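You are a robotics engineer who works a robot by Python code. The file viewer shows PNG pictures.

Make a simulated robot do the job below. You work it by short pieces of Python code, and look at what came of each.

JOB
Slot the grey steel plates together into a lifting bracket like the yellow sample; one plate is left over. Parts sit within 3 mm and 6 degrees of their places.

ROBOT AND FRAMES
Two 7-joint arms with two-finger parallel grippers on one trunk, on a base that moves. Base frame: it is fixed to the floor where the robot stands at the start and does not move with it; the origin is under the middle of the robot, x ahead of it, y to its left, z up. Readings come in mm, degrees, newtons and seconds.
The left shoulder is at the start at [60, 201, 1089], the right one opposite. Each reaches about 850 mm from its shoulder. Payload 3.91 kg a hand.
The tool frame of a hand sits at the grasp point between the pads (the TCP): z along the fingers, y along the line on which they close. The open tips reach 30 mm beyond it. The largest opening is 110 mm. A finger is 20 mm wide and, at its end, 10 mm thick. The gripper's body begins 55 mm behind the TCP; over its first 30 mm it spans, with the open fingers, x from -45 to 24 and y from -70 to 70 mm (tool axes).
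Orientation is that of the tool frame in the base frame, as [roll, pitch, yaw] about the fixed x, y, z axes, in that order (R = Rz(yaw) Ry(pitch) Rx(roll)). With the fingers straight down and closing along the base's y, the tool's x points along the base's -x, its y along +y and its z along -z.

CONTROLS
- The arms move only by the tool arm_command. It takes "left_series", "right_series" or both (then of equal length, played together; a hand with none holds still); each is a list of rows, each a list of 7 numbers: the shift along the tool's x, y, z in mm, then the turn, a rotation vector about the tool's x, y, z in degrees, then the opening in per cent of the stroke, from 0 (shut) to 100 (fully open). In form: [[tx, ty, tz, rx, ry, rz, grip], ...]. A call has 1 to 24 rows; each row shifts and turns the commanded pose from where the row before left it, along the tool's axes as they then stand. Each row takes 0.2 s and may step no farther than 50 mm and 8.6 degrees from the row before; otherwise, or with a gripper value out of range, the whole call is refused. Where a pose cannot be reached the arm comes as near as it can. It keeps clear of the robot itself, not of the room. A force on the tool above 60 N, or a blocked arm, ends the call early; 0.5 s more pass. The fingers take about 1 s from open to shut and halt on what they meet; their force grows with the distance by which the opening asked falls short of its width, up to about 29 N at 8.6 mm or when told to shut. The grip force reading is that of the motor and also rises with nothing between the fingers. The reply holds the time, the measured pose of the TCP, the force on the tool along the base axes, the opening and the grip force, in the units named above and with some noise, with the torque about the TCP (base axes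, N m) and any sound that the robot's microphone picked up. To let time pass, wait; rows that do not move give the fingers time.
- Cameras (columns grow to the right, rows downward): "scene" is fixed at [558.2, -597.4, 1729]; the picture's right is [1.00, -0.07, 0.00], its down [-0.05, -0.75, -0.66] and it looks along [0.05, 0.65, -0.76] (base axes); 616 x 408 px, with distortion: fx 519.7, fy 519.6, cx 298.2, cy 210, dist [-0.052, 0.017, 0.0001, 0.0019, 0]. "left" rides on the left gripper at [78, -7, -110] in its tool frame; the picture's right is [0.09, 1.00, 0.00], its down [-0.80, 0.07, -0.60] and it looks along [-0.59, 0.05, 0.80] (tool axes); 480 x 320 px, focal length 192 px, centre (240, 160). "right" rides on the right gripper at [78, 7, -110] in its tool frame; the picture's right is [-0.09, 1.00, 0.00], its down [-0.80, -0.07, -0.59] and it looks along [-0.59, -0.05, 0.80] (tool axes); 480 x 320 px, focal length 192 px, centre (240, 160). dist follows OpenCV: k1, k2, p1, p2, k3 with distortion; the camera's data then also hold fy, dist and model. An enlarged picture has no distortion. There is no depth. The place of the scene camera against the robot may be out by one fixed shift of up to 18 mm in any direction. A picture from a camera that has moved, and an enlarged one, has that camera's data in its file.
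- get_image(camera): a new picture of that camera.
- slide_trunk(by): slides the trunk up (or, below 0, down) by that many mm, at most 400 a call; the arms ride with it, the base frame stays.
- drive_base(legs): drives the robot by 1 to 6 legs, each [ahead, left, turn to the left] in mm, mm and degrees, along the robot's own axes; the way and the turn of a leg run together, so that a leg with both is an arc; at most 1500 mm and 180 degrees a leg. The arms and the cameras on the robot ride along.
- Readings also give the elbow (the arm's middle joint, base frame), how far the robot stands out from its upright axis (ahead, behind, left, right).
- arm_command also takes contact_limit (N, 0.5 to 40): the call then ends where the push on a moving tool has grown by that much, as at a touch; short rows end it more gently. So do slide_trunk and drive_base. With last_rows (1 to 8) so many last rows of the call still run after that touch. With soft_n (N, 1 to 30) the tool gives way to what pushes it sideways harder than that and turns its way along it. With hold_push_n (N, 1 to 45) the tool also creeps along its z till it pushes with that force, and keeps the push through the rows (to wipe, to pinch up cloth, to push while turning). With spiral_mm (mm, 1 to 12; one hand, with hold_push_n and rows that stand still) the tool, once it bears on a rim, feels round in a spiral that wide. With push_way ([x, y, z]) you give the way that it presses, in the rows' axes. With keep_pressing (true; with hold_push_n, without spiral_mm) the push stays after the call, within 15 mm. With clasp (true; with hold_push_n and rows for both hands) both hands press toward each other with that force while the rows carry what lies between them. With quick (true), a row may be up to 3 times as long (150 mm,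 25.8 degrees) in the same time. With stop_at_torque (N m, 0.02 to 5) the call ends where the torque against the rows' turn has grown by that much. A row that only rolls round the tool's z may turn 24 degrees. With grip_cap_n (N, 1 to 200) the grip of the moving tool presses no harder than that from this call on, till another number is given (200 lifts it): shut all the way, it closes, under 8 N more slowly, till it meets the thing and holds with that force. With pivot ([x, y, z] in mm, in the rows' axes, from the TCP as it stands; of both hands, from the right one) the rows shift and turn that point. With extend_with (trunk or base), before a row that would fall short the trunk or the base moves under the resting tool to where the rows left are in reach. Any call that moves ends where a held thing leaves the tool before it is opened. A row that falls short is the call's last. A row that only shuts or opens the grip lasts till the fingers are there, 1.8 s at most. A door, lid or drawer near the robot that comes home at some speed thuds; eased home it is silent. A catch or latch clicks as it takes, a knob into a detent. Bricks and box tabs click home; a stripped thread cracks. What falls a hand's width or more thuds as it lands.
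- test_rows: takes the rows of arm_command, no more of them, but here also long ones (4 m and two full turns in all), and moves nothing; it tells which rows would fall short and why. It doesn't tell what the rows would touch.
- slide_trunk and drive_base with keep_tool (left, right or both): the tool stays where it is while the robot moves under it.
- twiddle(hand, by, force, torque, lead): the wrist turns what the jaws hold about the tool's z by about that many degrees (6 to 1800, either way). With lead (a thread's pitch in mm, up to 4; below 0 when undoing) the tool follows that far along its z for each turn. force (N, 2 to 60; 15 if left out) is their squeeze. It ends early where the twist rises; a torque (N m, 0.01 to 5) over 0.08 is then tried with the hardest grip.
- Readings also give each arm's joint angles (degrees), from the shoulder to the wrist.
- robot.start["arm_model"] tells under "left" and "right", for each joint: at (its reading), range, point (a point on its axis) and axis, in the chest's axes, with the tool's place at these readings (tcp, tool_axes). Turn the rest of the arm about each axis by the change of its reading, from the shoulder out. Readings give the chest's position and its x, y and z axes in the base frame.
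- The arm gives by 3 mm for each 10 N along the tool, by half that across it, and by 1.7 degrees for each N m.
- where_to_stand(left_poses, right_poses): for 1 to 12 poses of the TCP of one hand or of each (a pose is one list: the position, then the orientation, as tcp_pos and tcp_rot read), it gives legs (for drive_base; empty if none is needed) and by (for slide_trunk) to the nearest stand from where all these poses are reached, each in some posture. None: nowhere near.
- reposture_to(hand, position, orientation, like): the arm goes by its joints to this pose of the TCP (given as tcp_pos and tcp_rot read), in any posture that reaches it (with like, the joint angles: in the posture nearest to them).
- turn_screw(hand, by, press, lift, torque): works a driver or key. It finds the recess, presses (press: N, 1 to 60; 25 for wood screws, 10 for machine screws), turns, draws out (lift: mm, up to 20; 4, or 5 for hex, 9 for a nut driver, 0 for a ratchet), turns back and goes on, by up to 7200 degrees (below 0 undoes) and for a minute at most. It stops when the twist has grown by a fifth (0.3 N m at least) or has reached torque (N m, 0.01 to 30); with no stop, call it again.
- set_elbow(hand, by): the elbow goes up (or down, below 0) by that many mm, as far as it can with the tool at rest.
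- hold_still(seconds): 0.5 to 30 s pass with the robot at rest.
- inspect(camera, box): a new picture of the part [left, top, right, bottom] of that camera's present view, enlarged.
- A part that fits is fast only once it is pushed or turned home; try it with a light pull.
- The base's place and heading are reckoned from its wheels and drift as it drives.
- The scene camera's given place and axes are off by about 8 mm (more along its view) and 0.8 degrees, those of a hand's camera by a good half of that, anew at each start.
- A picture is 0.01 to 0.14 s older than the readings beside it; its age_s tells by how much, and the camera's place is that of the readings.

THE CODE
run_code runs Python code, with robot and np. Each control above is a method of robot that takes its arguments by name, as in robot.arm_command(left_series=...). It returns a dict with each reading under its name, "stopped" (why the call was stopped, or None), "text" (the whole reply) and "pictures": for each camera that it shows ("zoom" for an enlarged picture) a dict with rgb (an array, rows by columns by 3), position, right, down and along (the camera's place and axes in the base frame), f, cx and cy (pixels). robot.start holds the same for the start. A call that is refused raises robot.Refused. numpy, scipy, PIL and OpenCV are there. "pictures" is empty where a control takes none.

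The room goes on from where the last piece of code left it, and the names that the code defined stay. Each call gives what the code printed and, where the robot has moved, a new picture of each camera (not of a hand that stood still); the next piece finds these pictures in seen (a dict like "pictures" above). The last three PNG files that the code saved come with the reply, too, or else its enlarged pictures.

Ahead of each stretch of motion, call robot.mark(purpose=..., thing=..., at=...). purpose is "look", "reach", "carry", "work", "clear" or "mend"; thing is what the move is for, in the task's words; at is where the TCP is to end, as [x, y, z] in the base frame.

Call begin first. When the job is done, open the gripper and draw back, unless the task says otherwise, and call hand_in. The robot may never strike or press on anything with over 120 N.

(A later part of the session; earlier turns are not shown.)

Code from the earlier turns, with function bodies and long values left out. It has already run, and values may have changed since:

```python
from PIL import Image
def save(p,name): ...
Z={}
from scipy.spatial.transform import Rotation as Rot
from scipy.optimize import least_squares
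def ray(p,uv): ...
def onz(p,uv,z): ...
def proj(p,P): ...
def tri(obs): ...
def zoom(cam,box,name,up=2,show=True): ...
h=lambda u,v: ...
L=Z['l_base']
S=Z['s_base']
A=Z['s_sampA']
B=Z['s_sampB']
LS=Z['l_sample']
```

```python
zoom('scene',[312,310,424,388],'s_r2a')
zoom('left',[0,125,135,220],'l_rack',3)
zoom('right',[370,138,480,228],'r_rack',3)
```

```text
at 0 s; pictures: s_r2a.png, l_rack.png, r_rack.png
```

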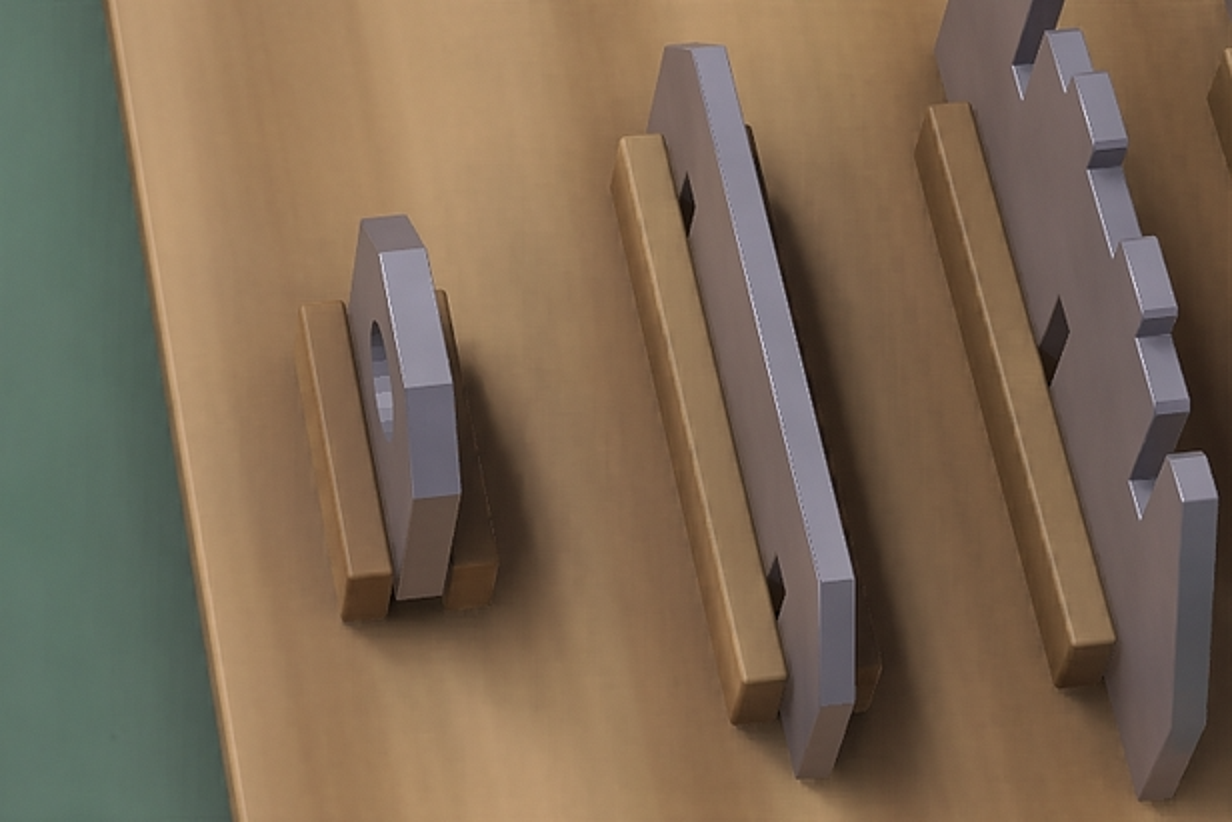

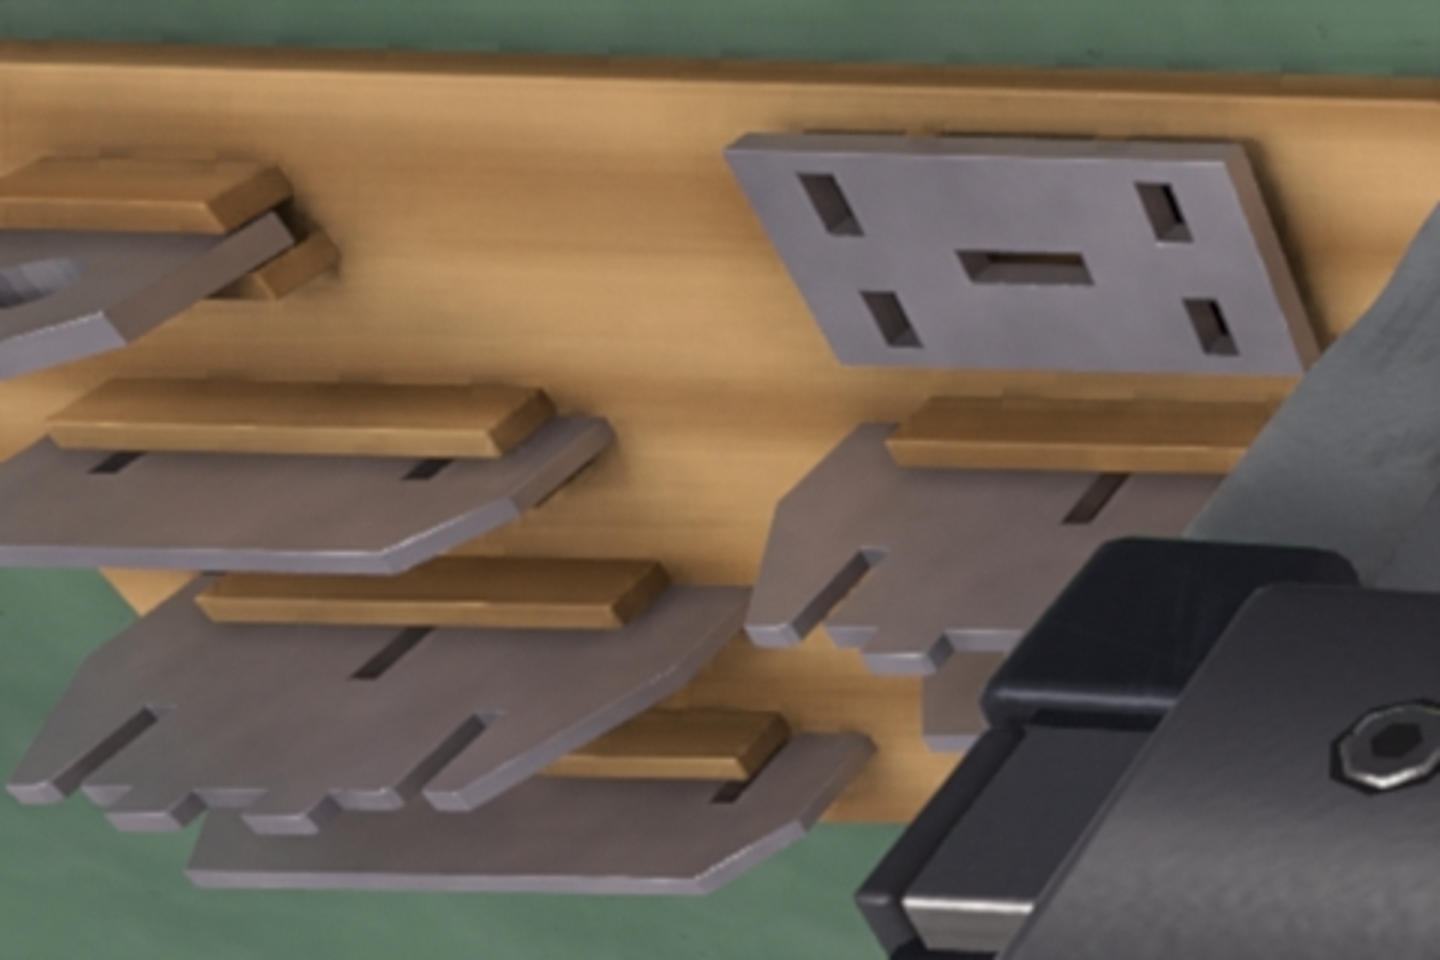

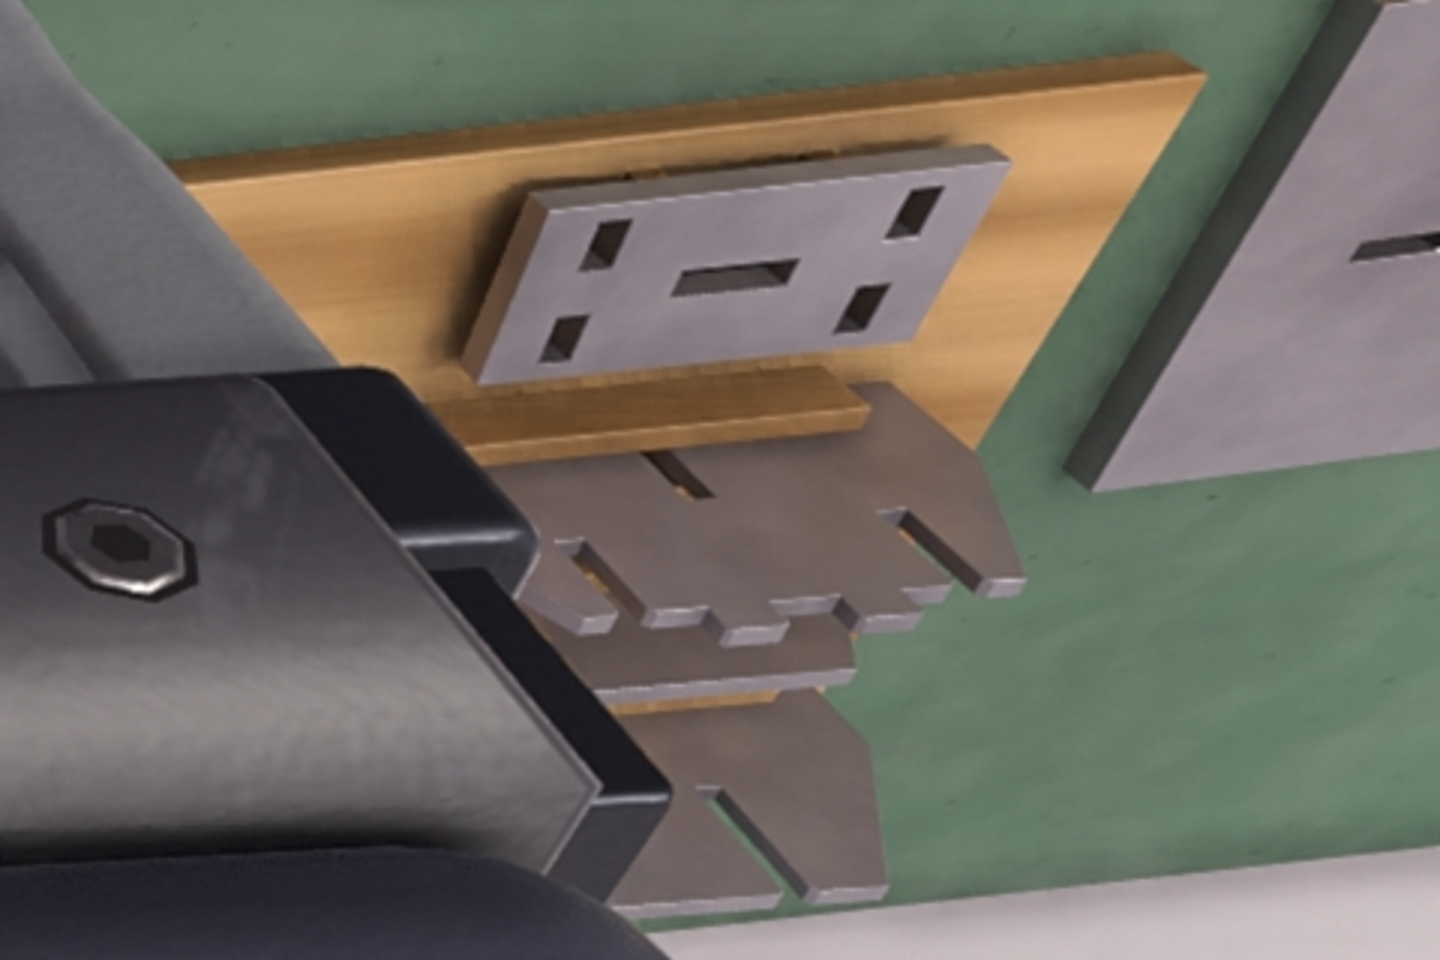

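```python
import copy
def Rz(a): return Rot.from_euler('z',a,degrees=True).as_matrix()
def RV(v): return Rot.from_rotvec(np.array(v,float),degrees=True).as_matrix()
def RPY(r): return Rot.from_euler('xyz',r,degrees=True).as_matrix()
P=dict(zt=835,bl=104,bw=83,bt=10,bs=62,bsl=11,bsw=4,t=6,sL=85,sT=60,H=70,sE=30,a=38,cL=72,cT=52,cE=30,b=40,dL=60,dT=50,dH=45,dE=30,dZ=30,
 eL=75,eT=65,ea=52,kl=54,kw=29,kt=8,c=16,hl=8.5,hw=4,ml=13,mw=5,lt=8,lL=25,lT=13,lH=45,lE=33,zr=845,zk=855,zs=854,zl=852)
poses=dict(base=(675,245,5),samp=(476,300,6),cap=(625,-10,5),crA=(690,-5,5),sd1=(745,0,5),spi=(800,5,5),lug=(645,-190,5),sd2=(700,-185,5),crB=(755,-180,5),lng=(810,-175,5))
for k,v in poses.items():
    P[k+'_x'],P[k+'_y'],P[k+'_a']=v
for c in 'slr':
    for k in ['dx','dy','dz','rx','ry','rz']: P[c+'_'+k]=0.
def camfix(p,c,P):
    # correction in camera axes
    M=np.stack([p['right'],p['down'],p['along']],1).astype(float)
    U,_,Vt=np.linalg.svd(M);M=U@Vt
    q=dict(p); q['position']=np.array(p['position'])+M@np.array([P[c+'_dx'],P[c+'_dy'],P[c+'_dz']])
    M2=M@RV([P[c+'_rx'],P[c+'_ry'],P[c+'_rz']]); q['right'],q['down'],q['along']=M2.T
    return q
z0=dict(base='zt+bt',samp='zt+bt',cap='zk',crA='zr',sd1='zr',spi='zs',lug='zl',sd2='zr',crB='zr',lng='zr')
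O=[]
def add(img,s,part,lst):
    for e,uv in lst: O.append((img,part,compile(e,'','eval'),np.array(uv)/s,e))
add('s_base',1,'base',[('-bw,bl,0',(79.3,98)),('bw,bl,0',(370.5,63)),('bw,-bl,0',(466.5,338)),('-bw,-bl,0',(142,381.5)),('-bw,-bl,-bt',(143,393.5)),('bw,-bl,-bt',(466,350.5)),
 ('-bsw,bs+bsl,0',(231,118)),('bsw,bs+bsl,0',(244.5,117)),('bsw,bs-bsl,0',(251,145)),('-bsw,bs-bsl,0',(237,146.5)),('-bsw,-bs+bsl,0',(277,284)),('bsw,-bs+bsl,0',(291.5,282.5)),('bsw,-bs-bsl,0',(299,314.5)),('-bsw,-bs-bsl,0',(284,316))])
add('l_base',2,'base',[('-bw,bl,0',(826,71)),('bw,bl,0',(812,573)),('bw,-bl,0',(121,587)),('-bsw,bs+bsl,0',(706,340)),('bsw,bs+bsl,0',(706,363)),('bsw,bs-bsl,0',(625,365)),('-bsw,bs-bsl,0',(624,341)),('-bsw,-bs+bsl,0',(247,350)),('bsw,-bs+bsl,0',(251,373)),('bsw,-bs-bsl,0',(170,375)),('-bsw,-bs-bsl,0',(164,351))])
add('r_rack',3,'base',[('bw,-bl,0',(1092,491)),('bw,-bl,-bt',(1063,468)),('-bw,-bl,0',(1380,5))])
add('s_r1a',2,'cap',[('-kw,kl,kt',(174,237)),('kw,kl,kt',(463,209)),('kw,-kl,kt',(559,668)),('-kw,-kl,kt',(251,699)),('-kw,-kl,0',(251,721)),('kw,-kl,0',(557,691)),
 ('-c-hl,a+hw,kt',(209,285)),('-c+hl,a+hw,kt',(293,279)),('-c+hl,a-hw,kt',(299,313)),('-c-hl,a-hw,kt',(214,322)),('c-hl,a+hw,kt',(367,272)),('c+hl,a+hw,kt',(449,264)),('c+hl,a-hw,kt',(456,299)),('c-hl,a-hw,kt',(373,307)),
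 ('-c-hl,-a+hw,kt',(261,598)),('-c+hl,-a+hw,kt',(350,589)),('-c+hl,-a-hw,kt',(356,627)),('-c-hl,-a-hw,kt',(267,636)),('c-hl,-a+hw,kt',(426,581)),('c+hl,-a+hw,kt',(514,572)),('c+hl,-a-hw,kt',(521,610)),('c-hl,-a-hw,kt',(433,619)),
 ('-mw,ml,kt',(327,386)),('mw,ml,kt',(374,382)),('mw,-ml,kt',(397,504)),('-mw,-ml,kt',(349,508))])
add('l_rack',3,'cap',[('-kw,-kl,kt',(724,151)),('-kw,kl,kt',(1225,162)),('kw,kl,kt',(1306,375)),('kw,-kl,kt',(840,364))])
add('r_rack',3,'cap',[('-kw,-kl,kt',(549,210)),('-kw,kl,kt',(1012,162)),('kw,kl,kt',(912,341)),('kw,-kl,kt',(479,385))])
def pl(L_,T_,E_,H_,t='t'):
    d={}
    for n,sy in (('n','-'),('f','')):
        for s,sx in (('l','-'),('r','')):
            d[n+'b'+s]=f'{sx}{t}/2,{sy}{L_},0'; d[n+'s'+s]=f'{sx}{t}/2,{sy}{L_},{E_}'; d[n+'t'+s]=f'{sx}{t}/2,{sy}{T_},{H_}'
    return d
CR=pl('cL','cT','cE','H');SP=pl('sL','sT','sE','H');SD=pl('dL','dT','dE','dH');LG=pl('eL','eT','dE','dH');LU=pl('lL','lT','lE','lH','lt')
def addp(img,s,part,D,**k): add(img,s,part,[(D[a],b) for a,b in k.items()])
addp('s_r1a',2,'crA',CR,nbl=(733,784),nbr=(765,782),nsl=(750,690),nsr=(781,688),ntl=(749,472),ntr=(781,470),ftl=(640,24),ftr=(671,21),fsl=(605,75),fbl=(593,185))
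addp('r_rack',3,'crA',CR,ftl=(1026,578),fsl=(978,452),fbl=(888,381),ntl=(580,620))
addp('l_rack',3,'crA',CR,nbl=(862,423),nsl=(778,505),ntl=(745,625))
addp('s_r1b',2,'spi',SP,nbl=(806,774),nbr=(833,772),nsl=(825,711),nsr=(852,708),ntl=(828,467),ntr=(855,465),ftl=(683,35),ftr=(708,33),fsl=(618,72),fbl=(603,140))
addp('r_rack',3,'spi',SP,ftl=(887,885),fsl=(870,742),fbl=(815,688))
addp('s_r1a',2,'sd1',SD,nbl=(1022,708),nbr=(1053,705),nsl=(1044,616),nsr=(1075,614),ntl=(1043,496),ntr=(1074,494),ftl=(923,73),ftr=(953,71),fsl=(897,92))
addp('s_r2b',2,'sd2',SD,nbl=(363,748),nbr=(391,746),nsl=(383,689),nsr=(410,687),ntl=(383,588),ntr=(410,587),ftl=(279,156),ftr=(305,154),fsl=(257,155))
addp('l_rack',3,'sd2',SD,fbl=(602,417),fbr=(614,433),fsl=(510,500),ftl=(380,553),ftr=(392,572))
addp('s_r2b',2,'crB',CR,nbl=(640,766),nbr=(668,764),nsl=(667,703),nsr=(695,700),ntl=(675,523),ntr=(703,521),ftl=(546,74),ftr=(572,72),fsl=(495,90),fbl=(475,158))
addp('l_rack',3,'crB',CR,ftl=(460,793),ftr=(472,810),ntl=(7,785),nsl=(88,658),fsl=(675,668))
addp('s_r2b',2,'lng',LG,nbl=(913,760),nbr=(941,757),nsl=(945,700),nsr=(972,698),ntl=(948,601),ntr=(976,599),ftl=(766,43),ftr=(793,42),fsl=(734,44),fbl=(709,115))
addp('l_rack',3,'lng',LG,fbl=(865,733),fbr=(878,746),fsl=(798,820),ftl=(697,878),ntl=(187,870))
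addp('s_r2a',2,'lug',LU,ftl=(380,252),ftr=(426,248),ntl=(405,388),ntr=(454,384),nsl=(413,499),nsr=(460,495),fsl=(360,219),fsr=(406,214),nbl=(396,600),nbr=(442,596))
addp('l_rack',3,'lug',LU,fbl=(273,212),fbr=(295,243),fsl=(103,313),fsr=(126,343))
add('s_sampB',2,'samp',[('-bw,bl,0',(134,34)),('-bw,-bl,0',(196,748)),('bw,-bl,0',(1046,640)),('-bw,-bl,-bt',(201,783)),('bw,-bl,-bt',(1047,673)),('-t/2,-sL,0',(599,635)),('t/2,-sL,0',(631,632)),('-t/2,-sL,sE',(591,545)),('t/2,-sL,sE',(622,542))])
add('s_sampA',2,'samp',[('bw,bl,0',(902,235)),('-kw,kl,H+kt',(366,154)),('-kw,-kl,H+kt',(412,523)),('kw,-kl,H+kt',(716,487)),('kw,kl,H+kt',(653,121)),('-kw,-kl,H',(415,552)),('kw,-kl,H',(718,516)),
 ('-cL,-a-t/2,0',(228,792)),('-cL,-a-t/2,cE',(209,685)),('-cT,-a-t/2,H',(289,517)),('cT,-a-t/2,H',(829,453)),('cL,-a-t/2,cE',(943,592)),('cL,-a-t/2,0',(947,702)),
 ('-b-t/2,-dT,dZ+dH',(344,547)),('-b+t/2,-dT,dZ+dH',(375,544)),('-b-t/2,-dL,dZ+dE',(361,671)),('-b+t/2,-dL,dZ+dE',(390,668)),('-b-t/2,-dL,dZ',(376,783)),('-b+t/2,-dL,dZ',(406,780)),('-b-t/2,dT,dZ+dH',(305,206)),('-b+t/2,dT,dZ+dH',(335,203)),
 ('b-t/2,-dT,dZ+dH',(756,499)),('b+t/2,-dT,dZ+dH',(786,496)),('b-t/2,-dL,dZ+dE',(771,621)),('b+t/2,-dL,dZ+dE',(800,618)),('b-t/2,-dL,dZ',(778,733)),('b+t/2,-dL,dZ',(808,730)),('b-t/2,dT,dZ+dH',(695,161)),('b+t/2,dT,dZ+dH',(724,158)),
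 ('-lt/2,lT,H+kt+lH',(484,60)),('lt/2,lT,H+kt+lH',(526,56)),('-lt/2,-lT,H+kt+lH',(497,143)),('lt/2,-lT,H+kt+lH',(540,139)),('-lt/2,-lL,H+kt+lE',(509,247)),('lt/2,-lL,H+kt+lE',(552,243)),('-lt/2,-lL,H+kt',(528,405)),('lt/2,-lL,H+kt',(569,401))])
add('l_sample',1,'samp',[('-bw,bl,0',(417.5,11)),('-bw,-bl,0',(49,22)),('bw,-bl,0',(96,298)),('bw,bl,0',(378,291))])
add('l_sampB',3,'samp',[('bw,-bl,0',(10,826)),('bw,bl,0',(1398,788)),('-kw,-kl,H+kt',(178,110)),('-kw,kl,H+kt',(1233,77)),('kw,kl,H+kt',(1186,637)),('kw,-kl,H+kt',(240,663)),
 ('-lt/2,-lT,H+kt+lH',(585,512)),('-lt/2,lT,H+kt+lH',(858,505)),('lt/2,lT,H+kt+lH',(857,592)),('lt/2,-lT,H+kt+lH',(588,600)),('-lt/2,-lL,H+kt+lE',(447,469)),('-lt/2,lL,H+kt+lE',(990,457)),('-lt/2,-lL,H+kt',(467,356)),('-lt/2,lL,H+kt',(947,344))])
add('l_sampA',3,'samp',[('-b-t/2,-dT,dZ+dH',(210,447)),('-b+t/2,-dT,dZ+dH',(216,513)),('-b-t/2,dT,dZ+dH',(1194,418)),('-b+t/2,dT,dZ+dH',(1191,484)),('-b-t/2,-dL,dZ+dE',(121,424)),('-b-t/2,dL,dZ+dE',(1277,391)),('-b-t/2,-dL,dZ',(160,385)),('-b-t/2,dL,dZ',(1226,352))])
keys=[k for k in P if k!='ea']
def res(x,ret=False):
    Q=dict(P);Q.update(zip(keys,x))
    cams={n:camfix(Z[n],n[0],Q) for n in set(o[0] for o in O)}
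    T={k:(Rz(Q[k+'_a']),np.array([Q[k+'_x'],Q[k+'_y'],eval(z0[k],{},Q)])) for k in poses}
    r=[]
    for img,part,e,uv,_ in O:
        R_,t_=T[part]; r.append((proj(cams[img],R_@np.array(eval(e,{},Q))+t_)[0]-uv)/0.6)
    if ret: return np.array(r)*0.6
    pr=[]
    for c,sp,sr in (('s',14,.8),('l',3,.35),('r',3,.35)):
        pr+=[Q[c+'_'+k]/sp for k in ('dx','dy','dz')]+[Q[c+'_'+k]/sr for k in ('rx','ry','rz')]
    return np.r_[np.ravel(r),pr]
s=least_squares(res,[P[k] for k in keys],loss='soft_l1',f_scale=2)
sd=np.sqrt(np.diag(np.linalg.inv(s.jac.T@s.jac)))
P.update(zip(keys,s.x))
print(' | '.join(f'{k}={P[k]:.2f}±{e:.2f}' for k,e in zip(keys,sd)))
r=res(s.x,True);print('rms',np.sqrt((r**2).mean()))
for o,e in zip(O,r):
    if np.linalg.norm(e)>1.5: print(o[0],o[1],o[4],e)
```

```text
zt=841.15±3.35 | bl=101.06±0.60 | bw=80.67±0.47 | bt=9.59±0.24 | bs=60.65±0.36 | bsl=10.81±0.11 | bsw=3.77±0.10 | t=5.65±0.06 | sL=85.66±0.52 | sT=57.32±0.37 | H=70.35±0.43 | sE=24.63±0.26 | a=35.49±0.22 | cL=70.42±0.42 | cT=50.65±0.30 | cE=30.44±0.25 | b=38.42±0.23 | dL=60.52±0.36 | dT=48.61±0.29 | dH=50.44±0.33 | dE=30.05±0.23 | dZ=20.09±0.19 | eL=75.56±0.45 | eT=63.73±0.39 | kl=52.38±0.31 | kw=28.15±0.17 | kt=8.40±0.17 | c=15.19±0.11 | hl=8.10±0.08 | hw=4.15±0.07 | ml=13.89±0.16 | mw=4.47±0.12 | lt=7.81±0.09 | lL=25.13±0.16 | lT=12.14±0.09 | lH=52.74±0.35 | lE=39.28±0.29 | zr=852.86±3.29 | zk=860.15±3.26 | zs=863.63±3.35 | zl=859.95±3.26 | base_x=655.65±3.14 | base_y=244.80±3.05 | base_a=6.42±0.22 | samp_x=459.98±2.72 | samp_y=299.60±3.06 | samp_a=6.56±0.22 | cap_x=642.75±2.95 | cap_y=-0.40±2.47 | cap_a=3.23±0.23 | crA_x=703.29±3.17 | crA_y=2.67±2.59 | crA_a=3.24±0.23 | sd1_x=758.64±3.40 | sd1_y=5.79±2.71 | sd1_a=3.29±0.23 | spi_x=813.64±3.63 | spi_y=7.71±2.82 | spi_a=3.30±0.23 | lug_x=653.47±3.08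 | lug_y=-192.58±2.57 | lug_a=3.20±0.28 | sd2_x=713.95±3.30 | sd2_y=-189.03±2.67 | sd2_a=3.26±0.23 | crB_x=769.36±3.52 | crB_y=-185.71±2.78 | crB_a=3.23±0.23 | lng_x=824.78±3.75 | lng_y=-182.82±2.90 | lng_a=3.23±0.23 | s_dx=-13.85±3.56 | s_dy=2.77±2.48 | s_dz=0.15±4.68 | s_rx=-0.03±0.05 | s_ry=-0.50±0.14 | s_rz=-0.48±0.17 | l_dx=0.34±2.95 | l_dy=-1.58±2.54 | l_dz=0.66±2.41 | l_rx=0.39±0.04 | l_ry=0.33±0.13 | l_rz=0.12±0.18 | r_dx=-0.09±2.88 | r_dy=2.20±2.58 | r_dz=-0.36±2.38 | r_rx=-0.21±0.14 | r_ry=-0.39±0.15 | r_rz=0.16±0.18
rms 0.5886961579870392
s_base base bw,-bl,-bt [-1.43  0.59]
s_base base bsw,-bs-bsl,0 [ 1.5 -0.7]
s_base base -bsw,-bs-bsl,0 [ 1.59 -0.26]
s_r1a crA -t/2,cL,0 [-0.33 -6.08]
r_rack spi -t/2,sL,0 [-2.78 -3.47]
l_rack lng -t/2,eL,0 [1.58 0.  ]
s_sampA samp -cL,-a-t/2,cE [ 0.22 -1.78]
at 0 s; pictures: none, as the robot has not moved
```

```python
zoom('scene',[0,100,450,408],'s_all')
zoom('right',[150,0,480,220],'r_all',3)
zoom('left',[0,0,480,320],'l_all',3)
for yaw in (93,-87):
    ps=[[814,8,935,180,0,yaw],[769,-186,925,180,0,yaw],[656,245,925,180,0,yaw],[656,280,925,180,0,186],[653,-193,915,180,0,yaw],[814,8,1030,180,0,yaw]]
    print(yaw,'L',robot.where_to_stand(left_poses=ps)['text'])
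    print(yaw,'R',robot.where_to_stand(right_poses=ps)['text'])
```

```text
93 L legs: [[75.0, -75.0, 0.0], [0.0, 0.0, -60.0]]
by: 0.0
93 R legs: [[75.0, -75.0, 0.0], [0.0, 0.0, 90.0]]
by: 0.0
-87 L legs: [[75.0, -75.0, 0.0], [0.0, 0.0, -60.0]]
by: 0.0
-87 R legs: [[75.0, -75.0, 0.0], [0.0, 0.0, 90.0]]
by: 0.0
at 0 s; pictures: scene, s_all.png, r_all.png, l_all.png
```

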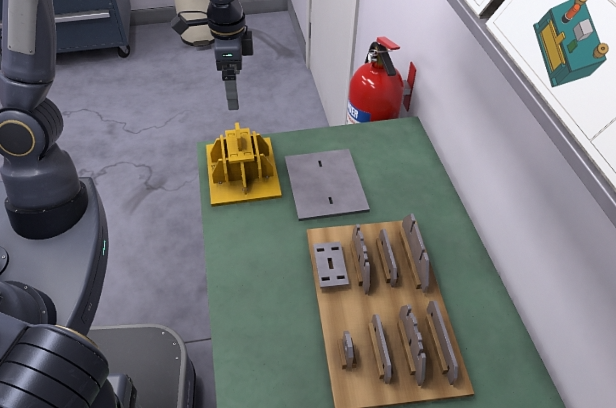

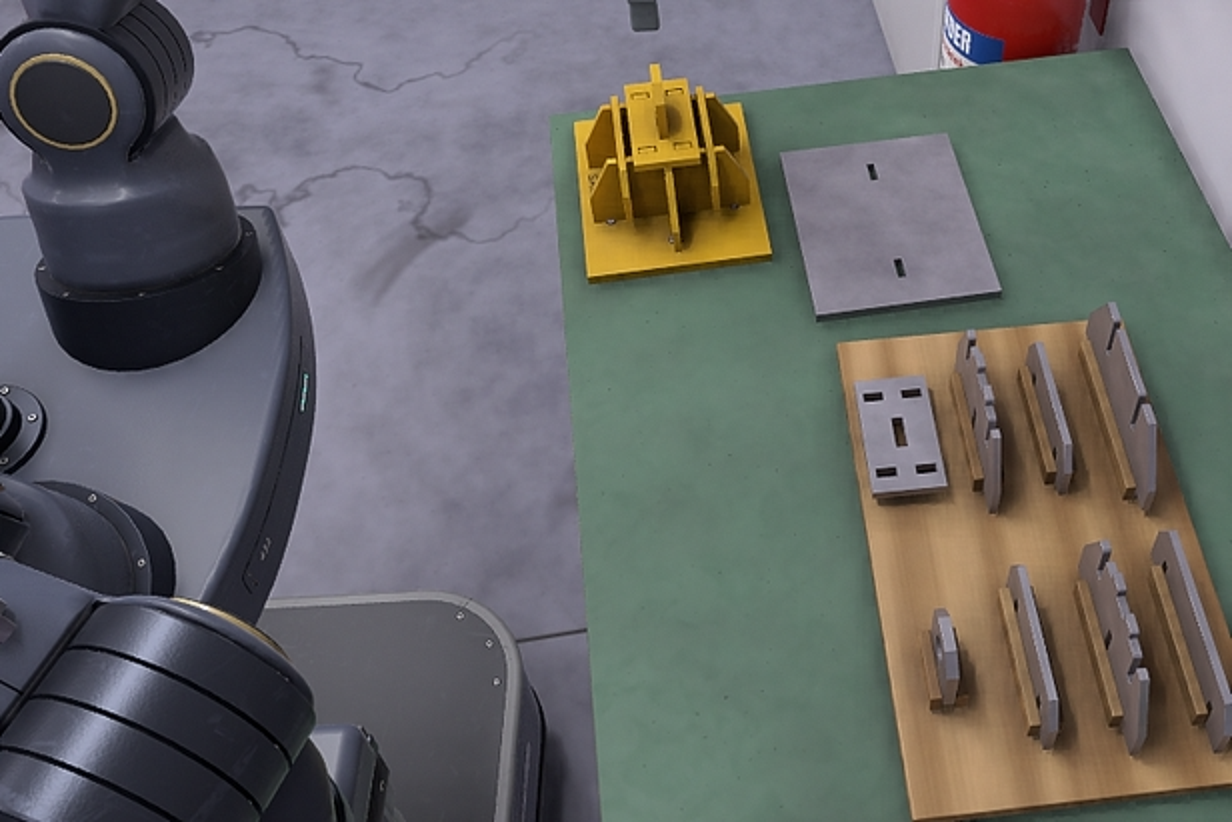

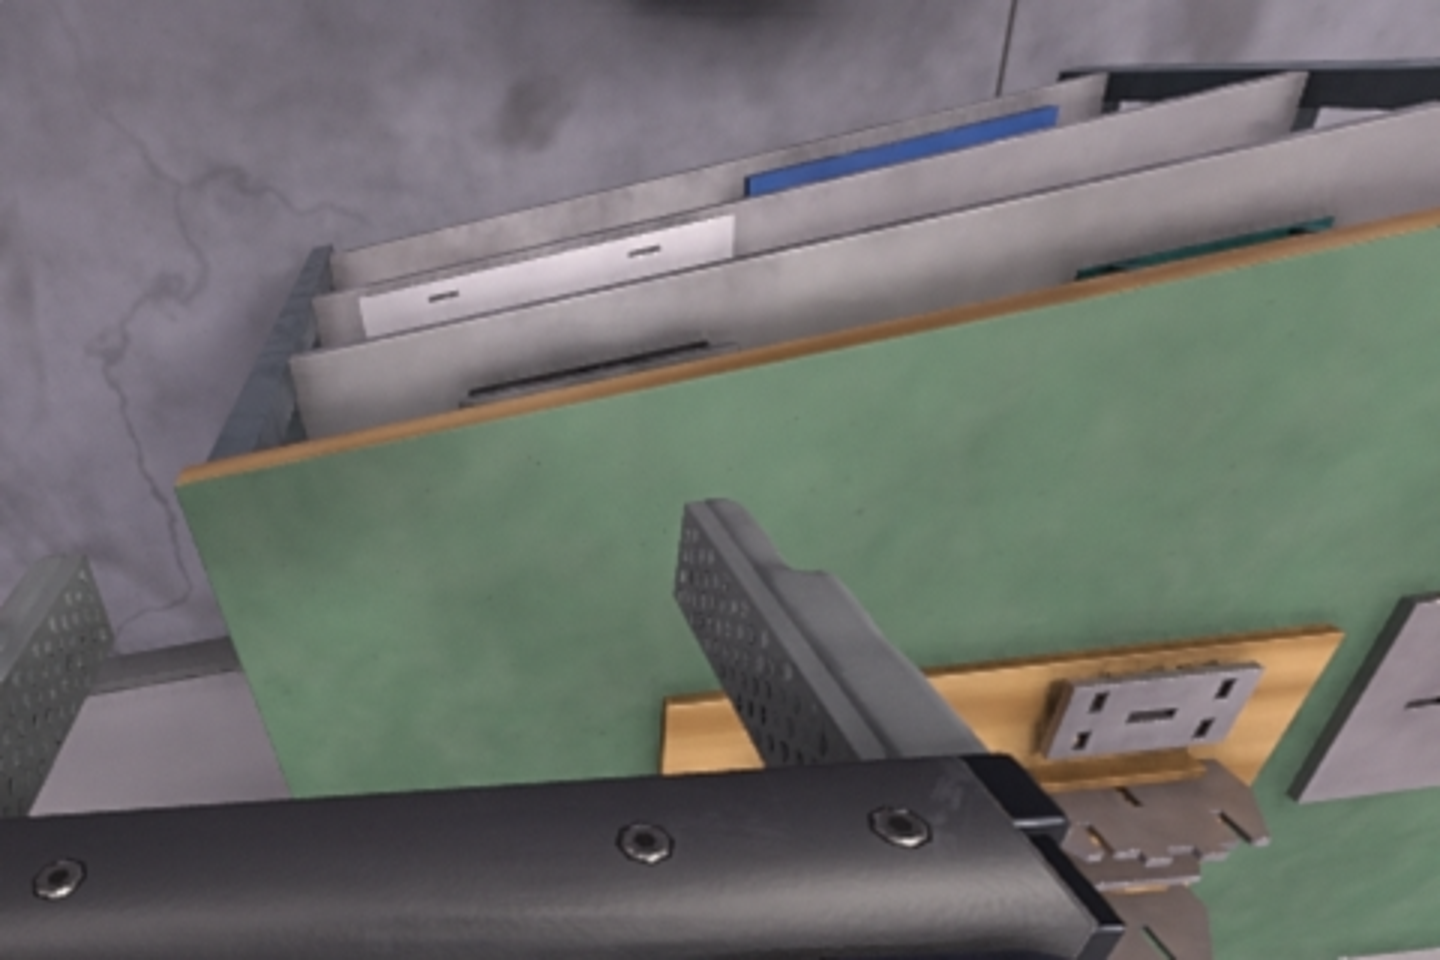

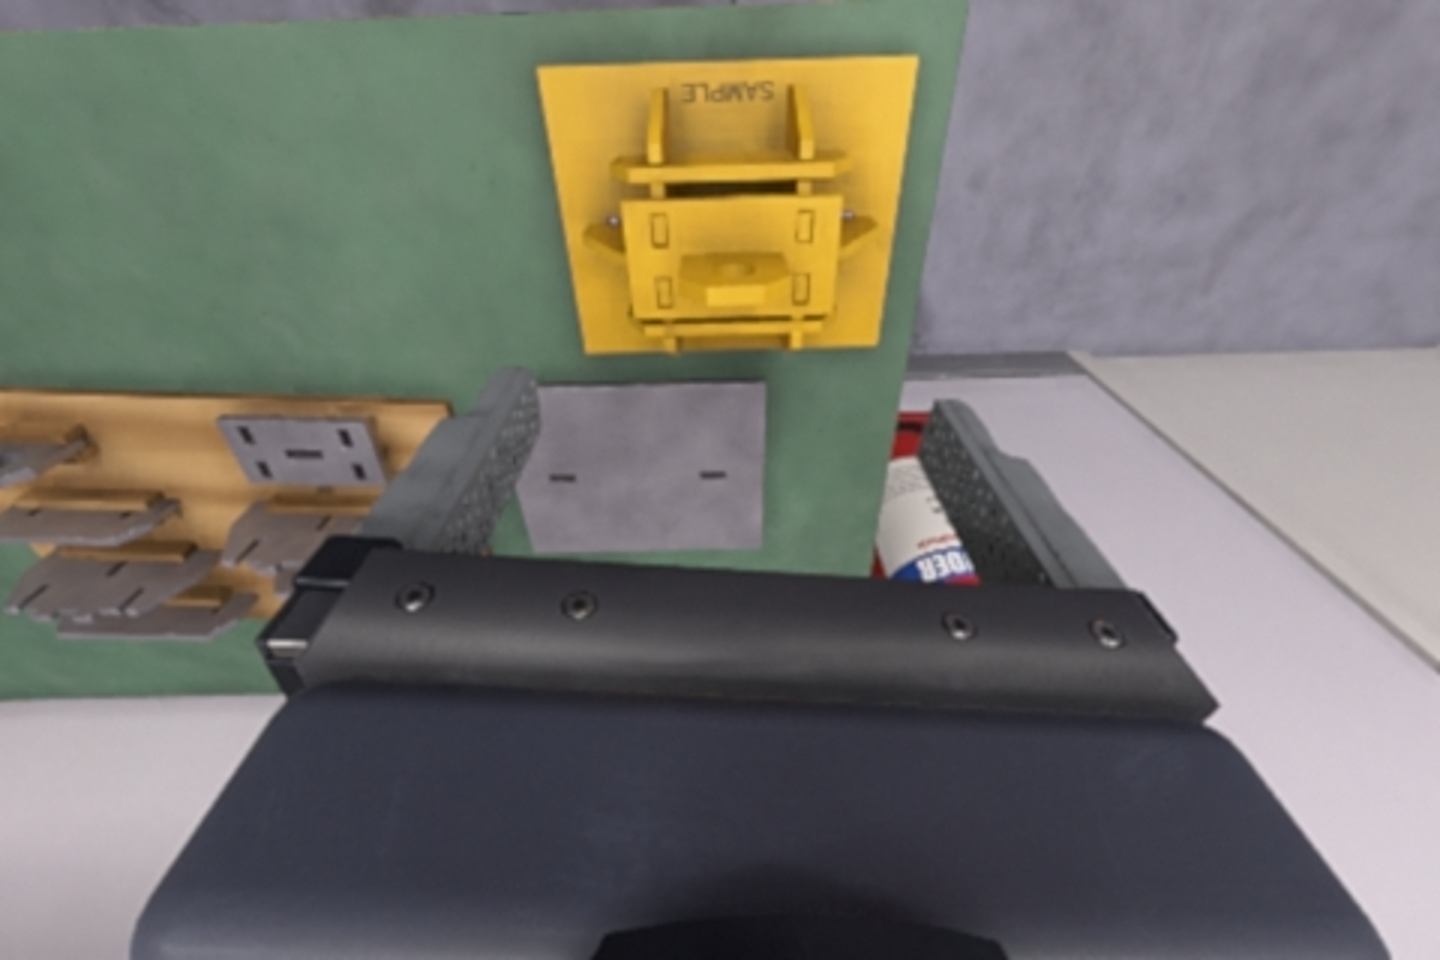

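```python
S=camfix(Z['s_all'],'s',P);Rr=camfix(Z['r_all'],'r',P);Ll=camfix(Z['l_all'],'l',P)
t3=lambda u,v:(u/3,v/3)
print('table edge',onz(S,h(551,115),841),onz(S,h(600,820),841),onz(Rr,t3(177,488),841),onz(Rr,t3(1440,228),841),onz(S,h(1128,49),841))
print('shelf feet',onz(Rr,t3(322,246),0),onz(Rr,t3(1060,74),0))
for z in (150,200,250,300,350): print('base',z,onz(S,h(530,720),z),onz(S,h(525,820),z),onz(S,h(420,592),z),onz(S,h(490,612),z),onz(S,h(545,730),z))
for z in (850,900,940): print('chest',z,onz(S,h(316,370),z),onz(S,h(272,208),z),onz(S,h(262,610),z))
for uv in [(1105,75),(1305,72),(1440,103),(292,360),(315,297),(330,252)]:
    o,d=ray(Rr,t3(*uv)); print(uv,[o+d*(x-o[0])/d[0] for x in (400,420,440)])
print(onz(Rr,t3(760,35),0))
```

```text
table edge [343.25 412.84 841.  ] [ 422.55 -274.44  841.  ] [ 455.54 -569.26  841.  ] [385.35  34.95 841.  ] [926.88 479.63 841.  ]
shelf feet [ 459.08 -551.11    0.  ] [356.33 372.6    0.  ]
base 150 [237.53 103.39 150.  ] [241.36 -16.77 150.  ] [ 81.69 284.79 150.  ] [174.93 250.88 150.  ] [256.57  89.75 150.  ]
base 200 [247.25  81.14 200.  ] [250.96 -35.21 200.  ] [ 96.35 256.79 200.  ] [186.63 223.96 200.  ] [265.69  67.93 200.  ]
base 250 [256.98  58.89 250.  ] [260.56 -53.65 250.  ] [111.02 228.79 250.  ] [198.34 197.03 250.  ] [274.81  46.11 250.  ]
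base 300 [266.7   36.64 300.  ] [270.17 -72.09 300.  ] [125.68 200.79 300.  ] [210.05 170.1  300.  ] [283.93  24.29 300.  ]
base 350 [276.43  14.39 350.  ] [279.77 -90.53 350.  ] [140.35 172.79 350.  ] [221.76 143.18 350.  ] [293.05   2.47 350.  ]
chest 850 [175.34 101.02 850.  ] [101.53 290.84 850.  ] [ 176.46 -115.05  850.  ]
chest 900 [196.37  61.15 900.  ] [126.77 240.15 900.  ] [ 197.43 -142.61  900.  ]
chest 940 [213.19  29.25 940.  ] [146.96 199.59 940.  ] [ 214.2  -164.65  940.  ]
(1105, 75) [array([ 400.  ,  861.02, -642.86]), array([ 420.  , 1091.43, -984.55]), array([  440.  ,  1321.84, -1326.24])]
(1305, 72) [array([ 400.  ,  883.84, -250.  ]), array([ 420.  , 1118.31, -521.76]), array([ 440.  , 1352.78, -793.52])]
(1440, 103) [array([400.  , 585.19, 264.23]), array([420.  , 766.5 ,  84.02]), array([440.  , 947.81, -96.2 ])]
(292, 360) [array([ 400.  , -498.57,  820.27]), array([ 420.  , -510.18,  739.04]), array([ 440. , -521.8,  657.8])]
(315, 297) [array([ 400.  , -499.03,  662.43]), array([ 420.  , -510.73,  553.1 ]), array([ 440.  , -522.43,  443.77])]
(330, 252) [array([ 400.  , -500.85,  478.11]), array([ 420.  , -512.87,  335.97]), array([ 440.  , -524.89,  193.82])]
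[284.69   2.28   0.  ]
at 0 s; pictures: none, as the robot has not moved
```

```python
zoom('left',[105,115,210,190],'l_f1',3)
zoom('left',[285,125,395,200],'l_f2',3)
zoom('scene',[160,10,310,115],'s_hand',2)
r=robot.get_image(camera='left');print(r['text']);print(r.keys())
```

```text
taken
dict_keys(['stopped', 'text', 'taken', 'pictures'])
at 0 s; pictures: l_f1.png, l_f2.png, s_hand.png
```

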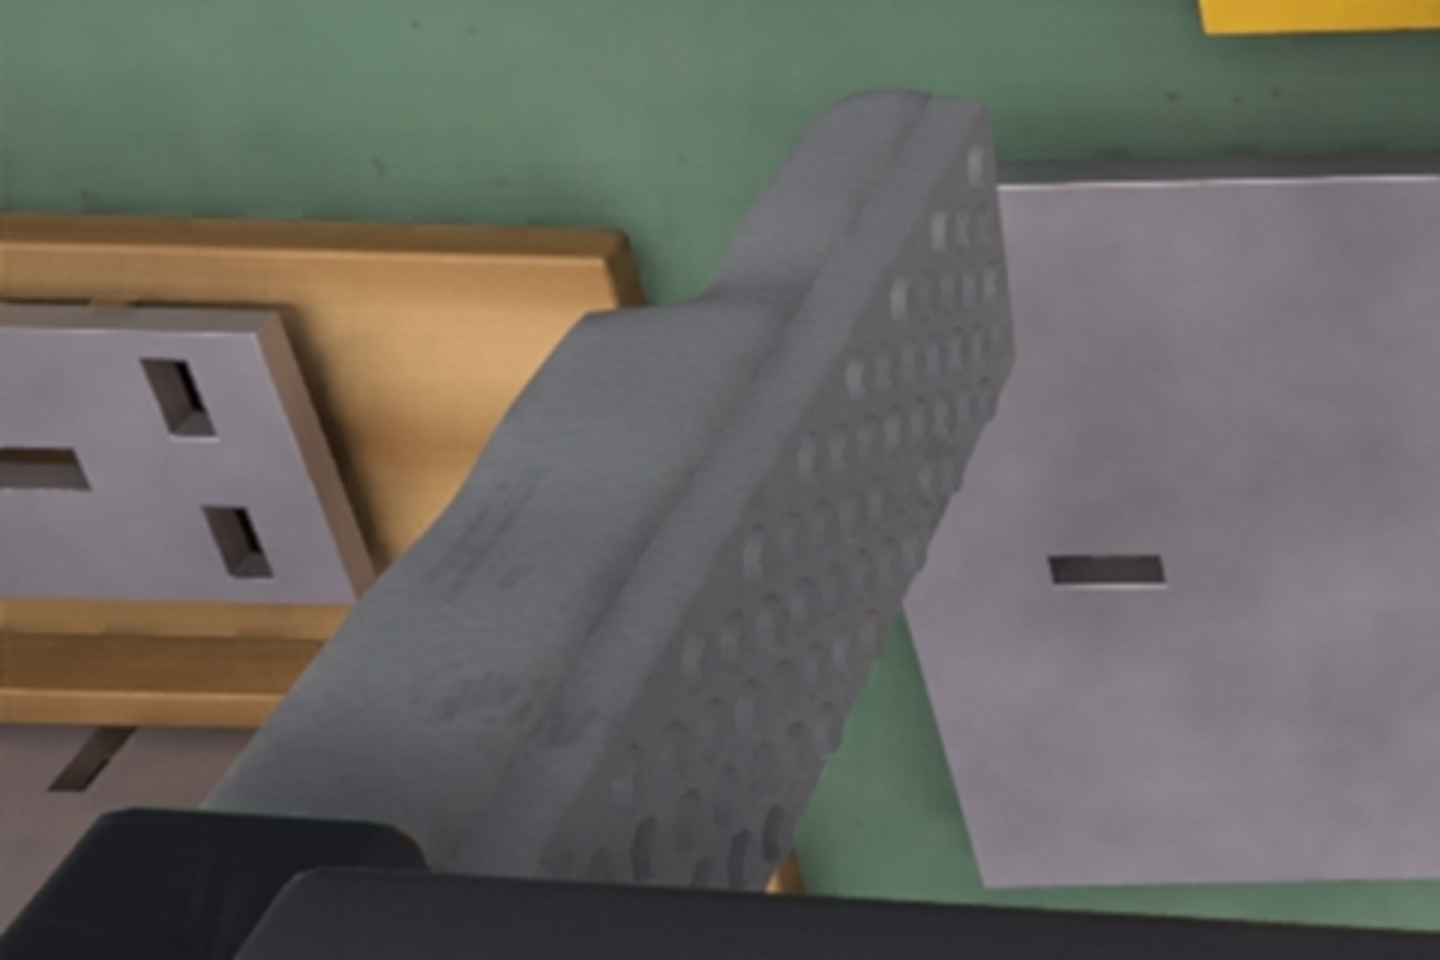

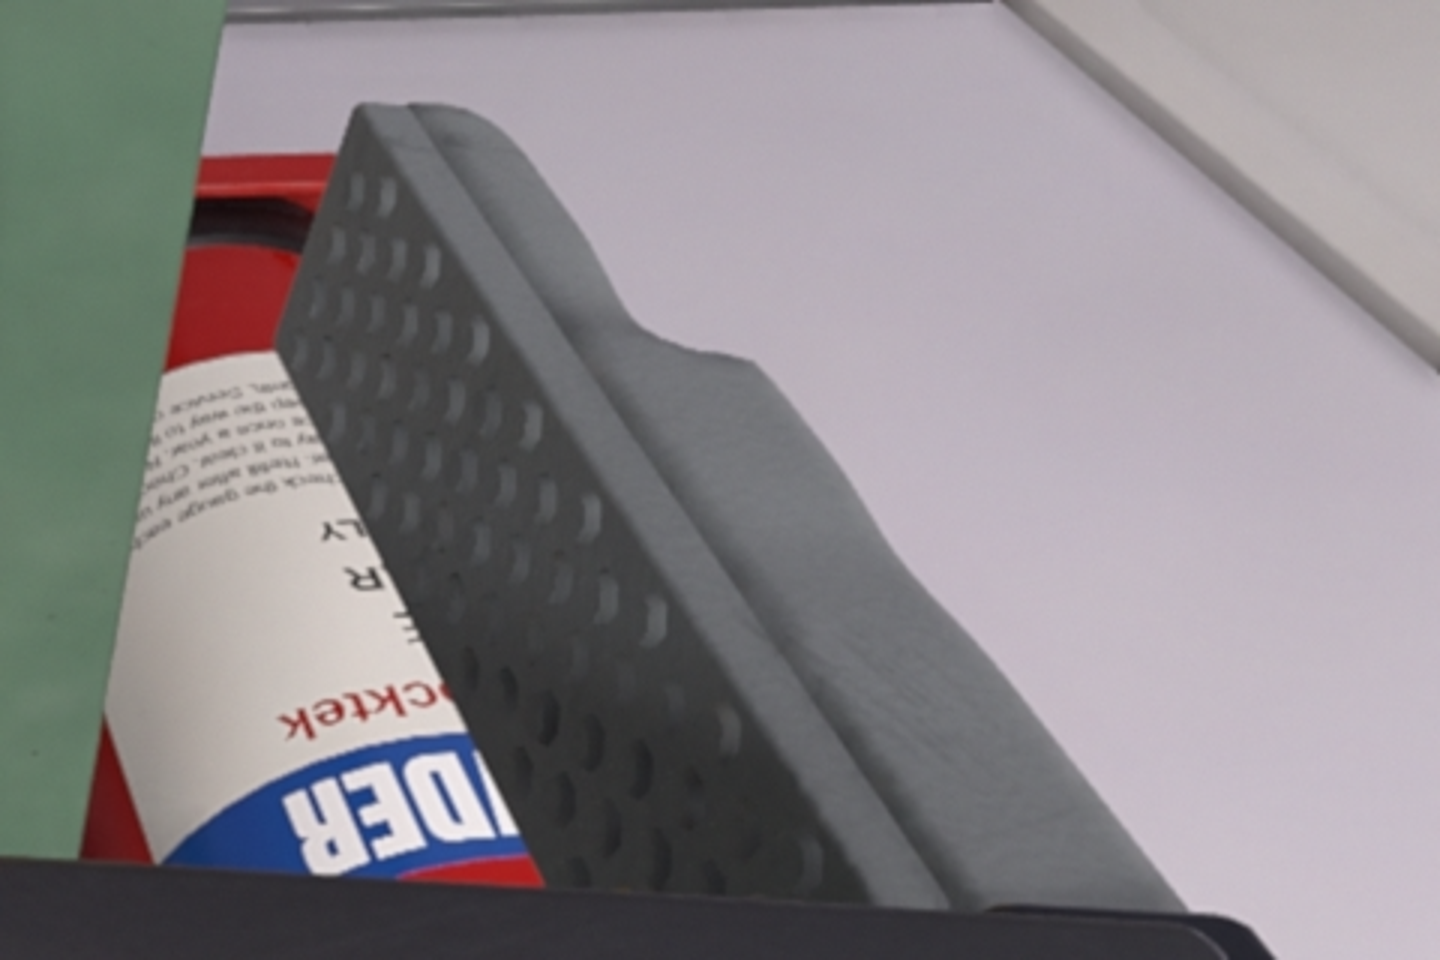

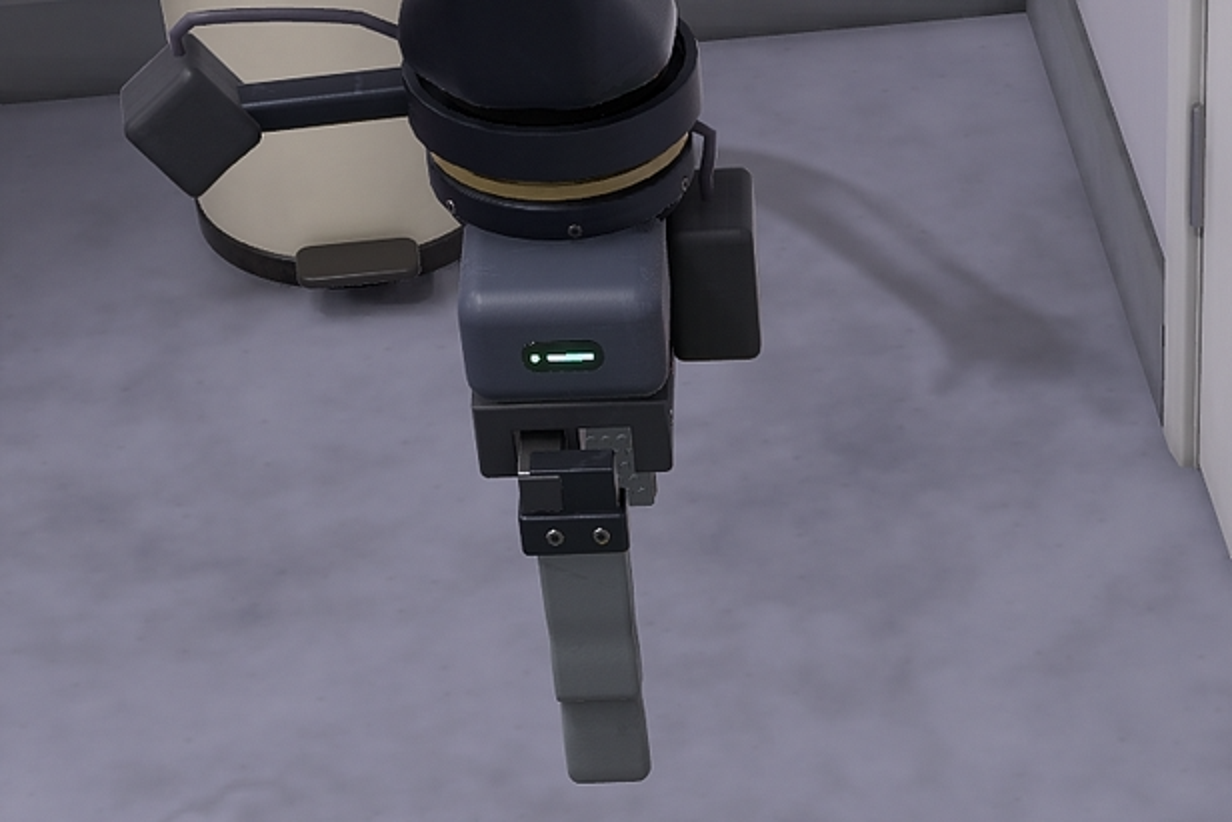

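```python
am=robot.start['arm_model']['left']
Cx=np.array(robot.start['chest axes']).T
Rt0=Cx@np.array(am['tool_axes']).T
def orth(M):
    U,_,Vt=np.linalg.svd(M);return U@Vt
def camM(p): return orth(np.stack([p['right'],p['down'],p['along']],1).astype(float))
pL=robot.start['pictures']['left']
print(Rt0, RPY(robot.start['left_tcp_rot']))
Mc=orth(Rt0).T@camM(pL); 
with np.printoptions(precision=4): print(Mc, RPY(robot.start['left_tcp_rot']).T@camM(pL))
print('fk tcp',Cx@np.array(am['tcp'])+robot.start['chest position'])
pc=np.array([78,-7,-110.])
def toolcam(p):
    q=dict(p);q['position']=pc;q['right'],q['down'],q['along']=Mc.T;return q
FO=[('l_f1',(1,-1),(985,99)),('l_f1',(-1,-1),(1016,358)),('l_f2',(1,1),(358,102)),('l_f2',(-1,1),(275,342))]
def fres(x):
    Q=dict(P);Q.update(l_dx=x[0],l_dy=x[1],l_dz=x[2])
    return np.ravel([proj(camfix(toolcam(Z[n]),'l',Q),[s[0]*x[3],s[1]*55,30])[0]-np.array(uv)/3 for n,s,uv in FO])
s=least_squares(fres,[0,0,0,10]);print(s.x,s.fun,Mc@s.x[:3])
robot.mark(purpose='reach',thing='grey spine plate in the rack',at=[510,-303,1117])
r=robot.drive_base(legs=[[52,20,-65]]);print(r['text']);last=r
```

```text
[[-1. -0.  0.]
 [ 0.  1. -0.]
 [-0.  0. -1.]] [[-1.  0. -0.]
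 [ 0.  1.  0.]
 [ 0.  0. -1.]]
[[ 0.0873 -0.8015 -0.5916]
 [ 0.9962  0.0704  0.0516]
 [ 0.0003 -0.5938  0.8046]] [[ 0.0873 -0.8002 -0.5934]
 [ 0.9962  0.0704  0.0516]
 [ 0.0005 -0.5956  0.8033]]
fk tcp [ 457.74  291.69 1116.82]
[-5.14 -0.38 -3.3   9.46] [ 0.52 -0.51 -0.47 -0.63  0.04  0.5  -0.13  0.68] [ 1.81 -5.32 -2.42]
clock: 3.2
left_tcp_pos: [507.3, -307.6, 1117.4]
left_tcp_rot: [180.0, -0.1, 114.6]
left_contact_force: [0.1, 0.6, 0.5]
left_ft_torque: [0.0, 0.0, -0.02]
left_finger_gap: 109.9
left_gripper_force: 0.0
left_joint angles: [1.8, 16.2, 1.5, 87.4, -21.1, 77.1, 4.5]
left_elbow: [404.3, -23.0, 1393.2]
right_tcp_pos: [-195.2, -524.6, 1164.6]
right_tcp_rot: [-180.0, -0.2, 114.7]
right_contact_force: [-0.3, 0.7, -0.6]
right_ft_torque: [-0.01, 0.05, -0.02]
right_finger_gap: 110.0
right_gripper_force: 0.1
right_joint angles: [22.5, 2.7, -0.2, 85.7, -18.6, 84.0, -22.0]
right_elbow: [-213.0, -214.0, 1403.6]
trunk travel left (down, up): [-533.0, 57.0]
robot x, y, heading: [53.4, -10.4, -65.6]
stands out: [504.0, 287.0, 377.0, 509.0]
chest position: [52.1, -11.8, 1089.0]
chest axes: [[0.4161, -0.9093, -0.0014], [0.9093, 0.4161, 0.0006], [0.0, -0.0015, 1.0]]
at 3 s; pictures: scene, right, left
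```

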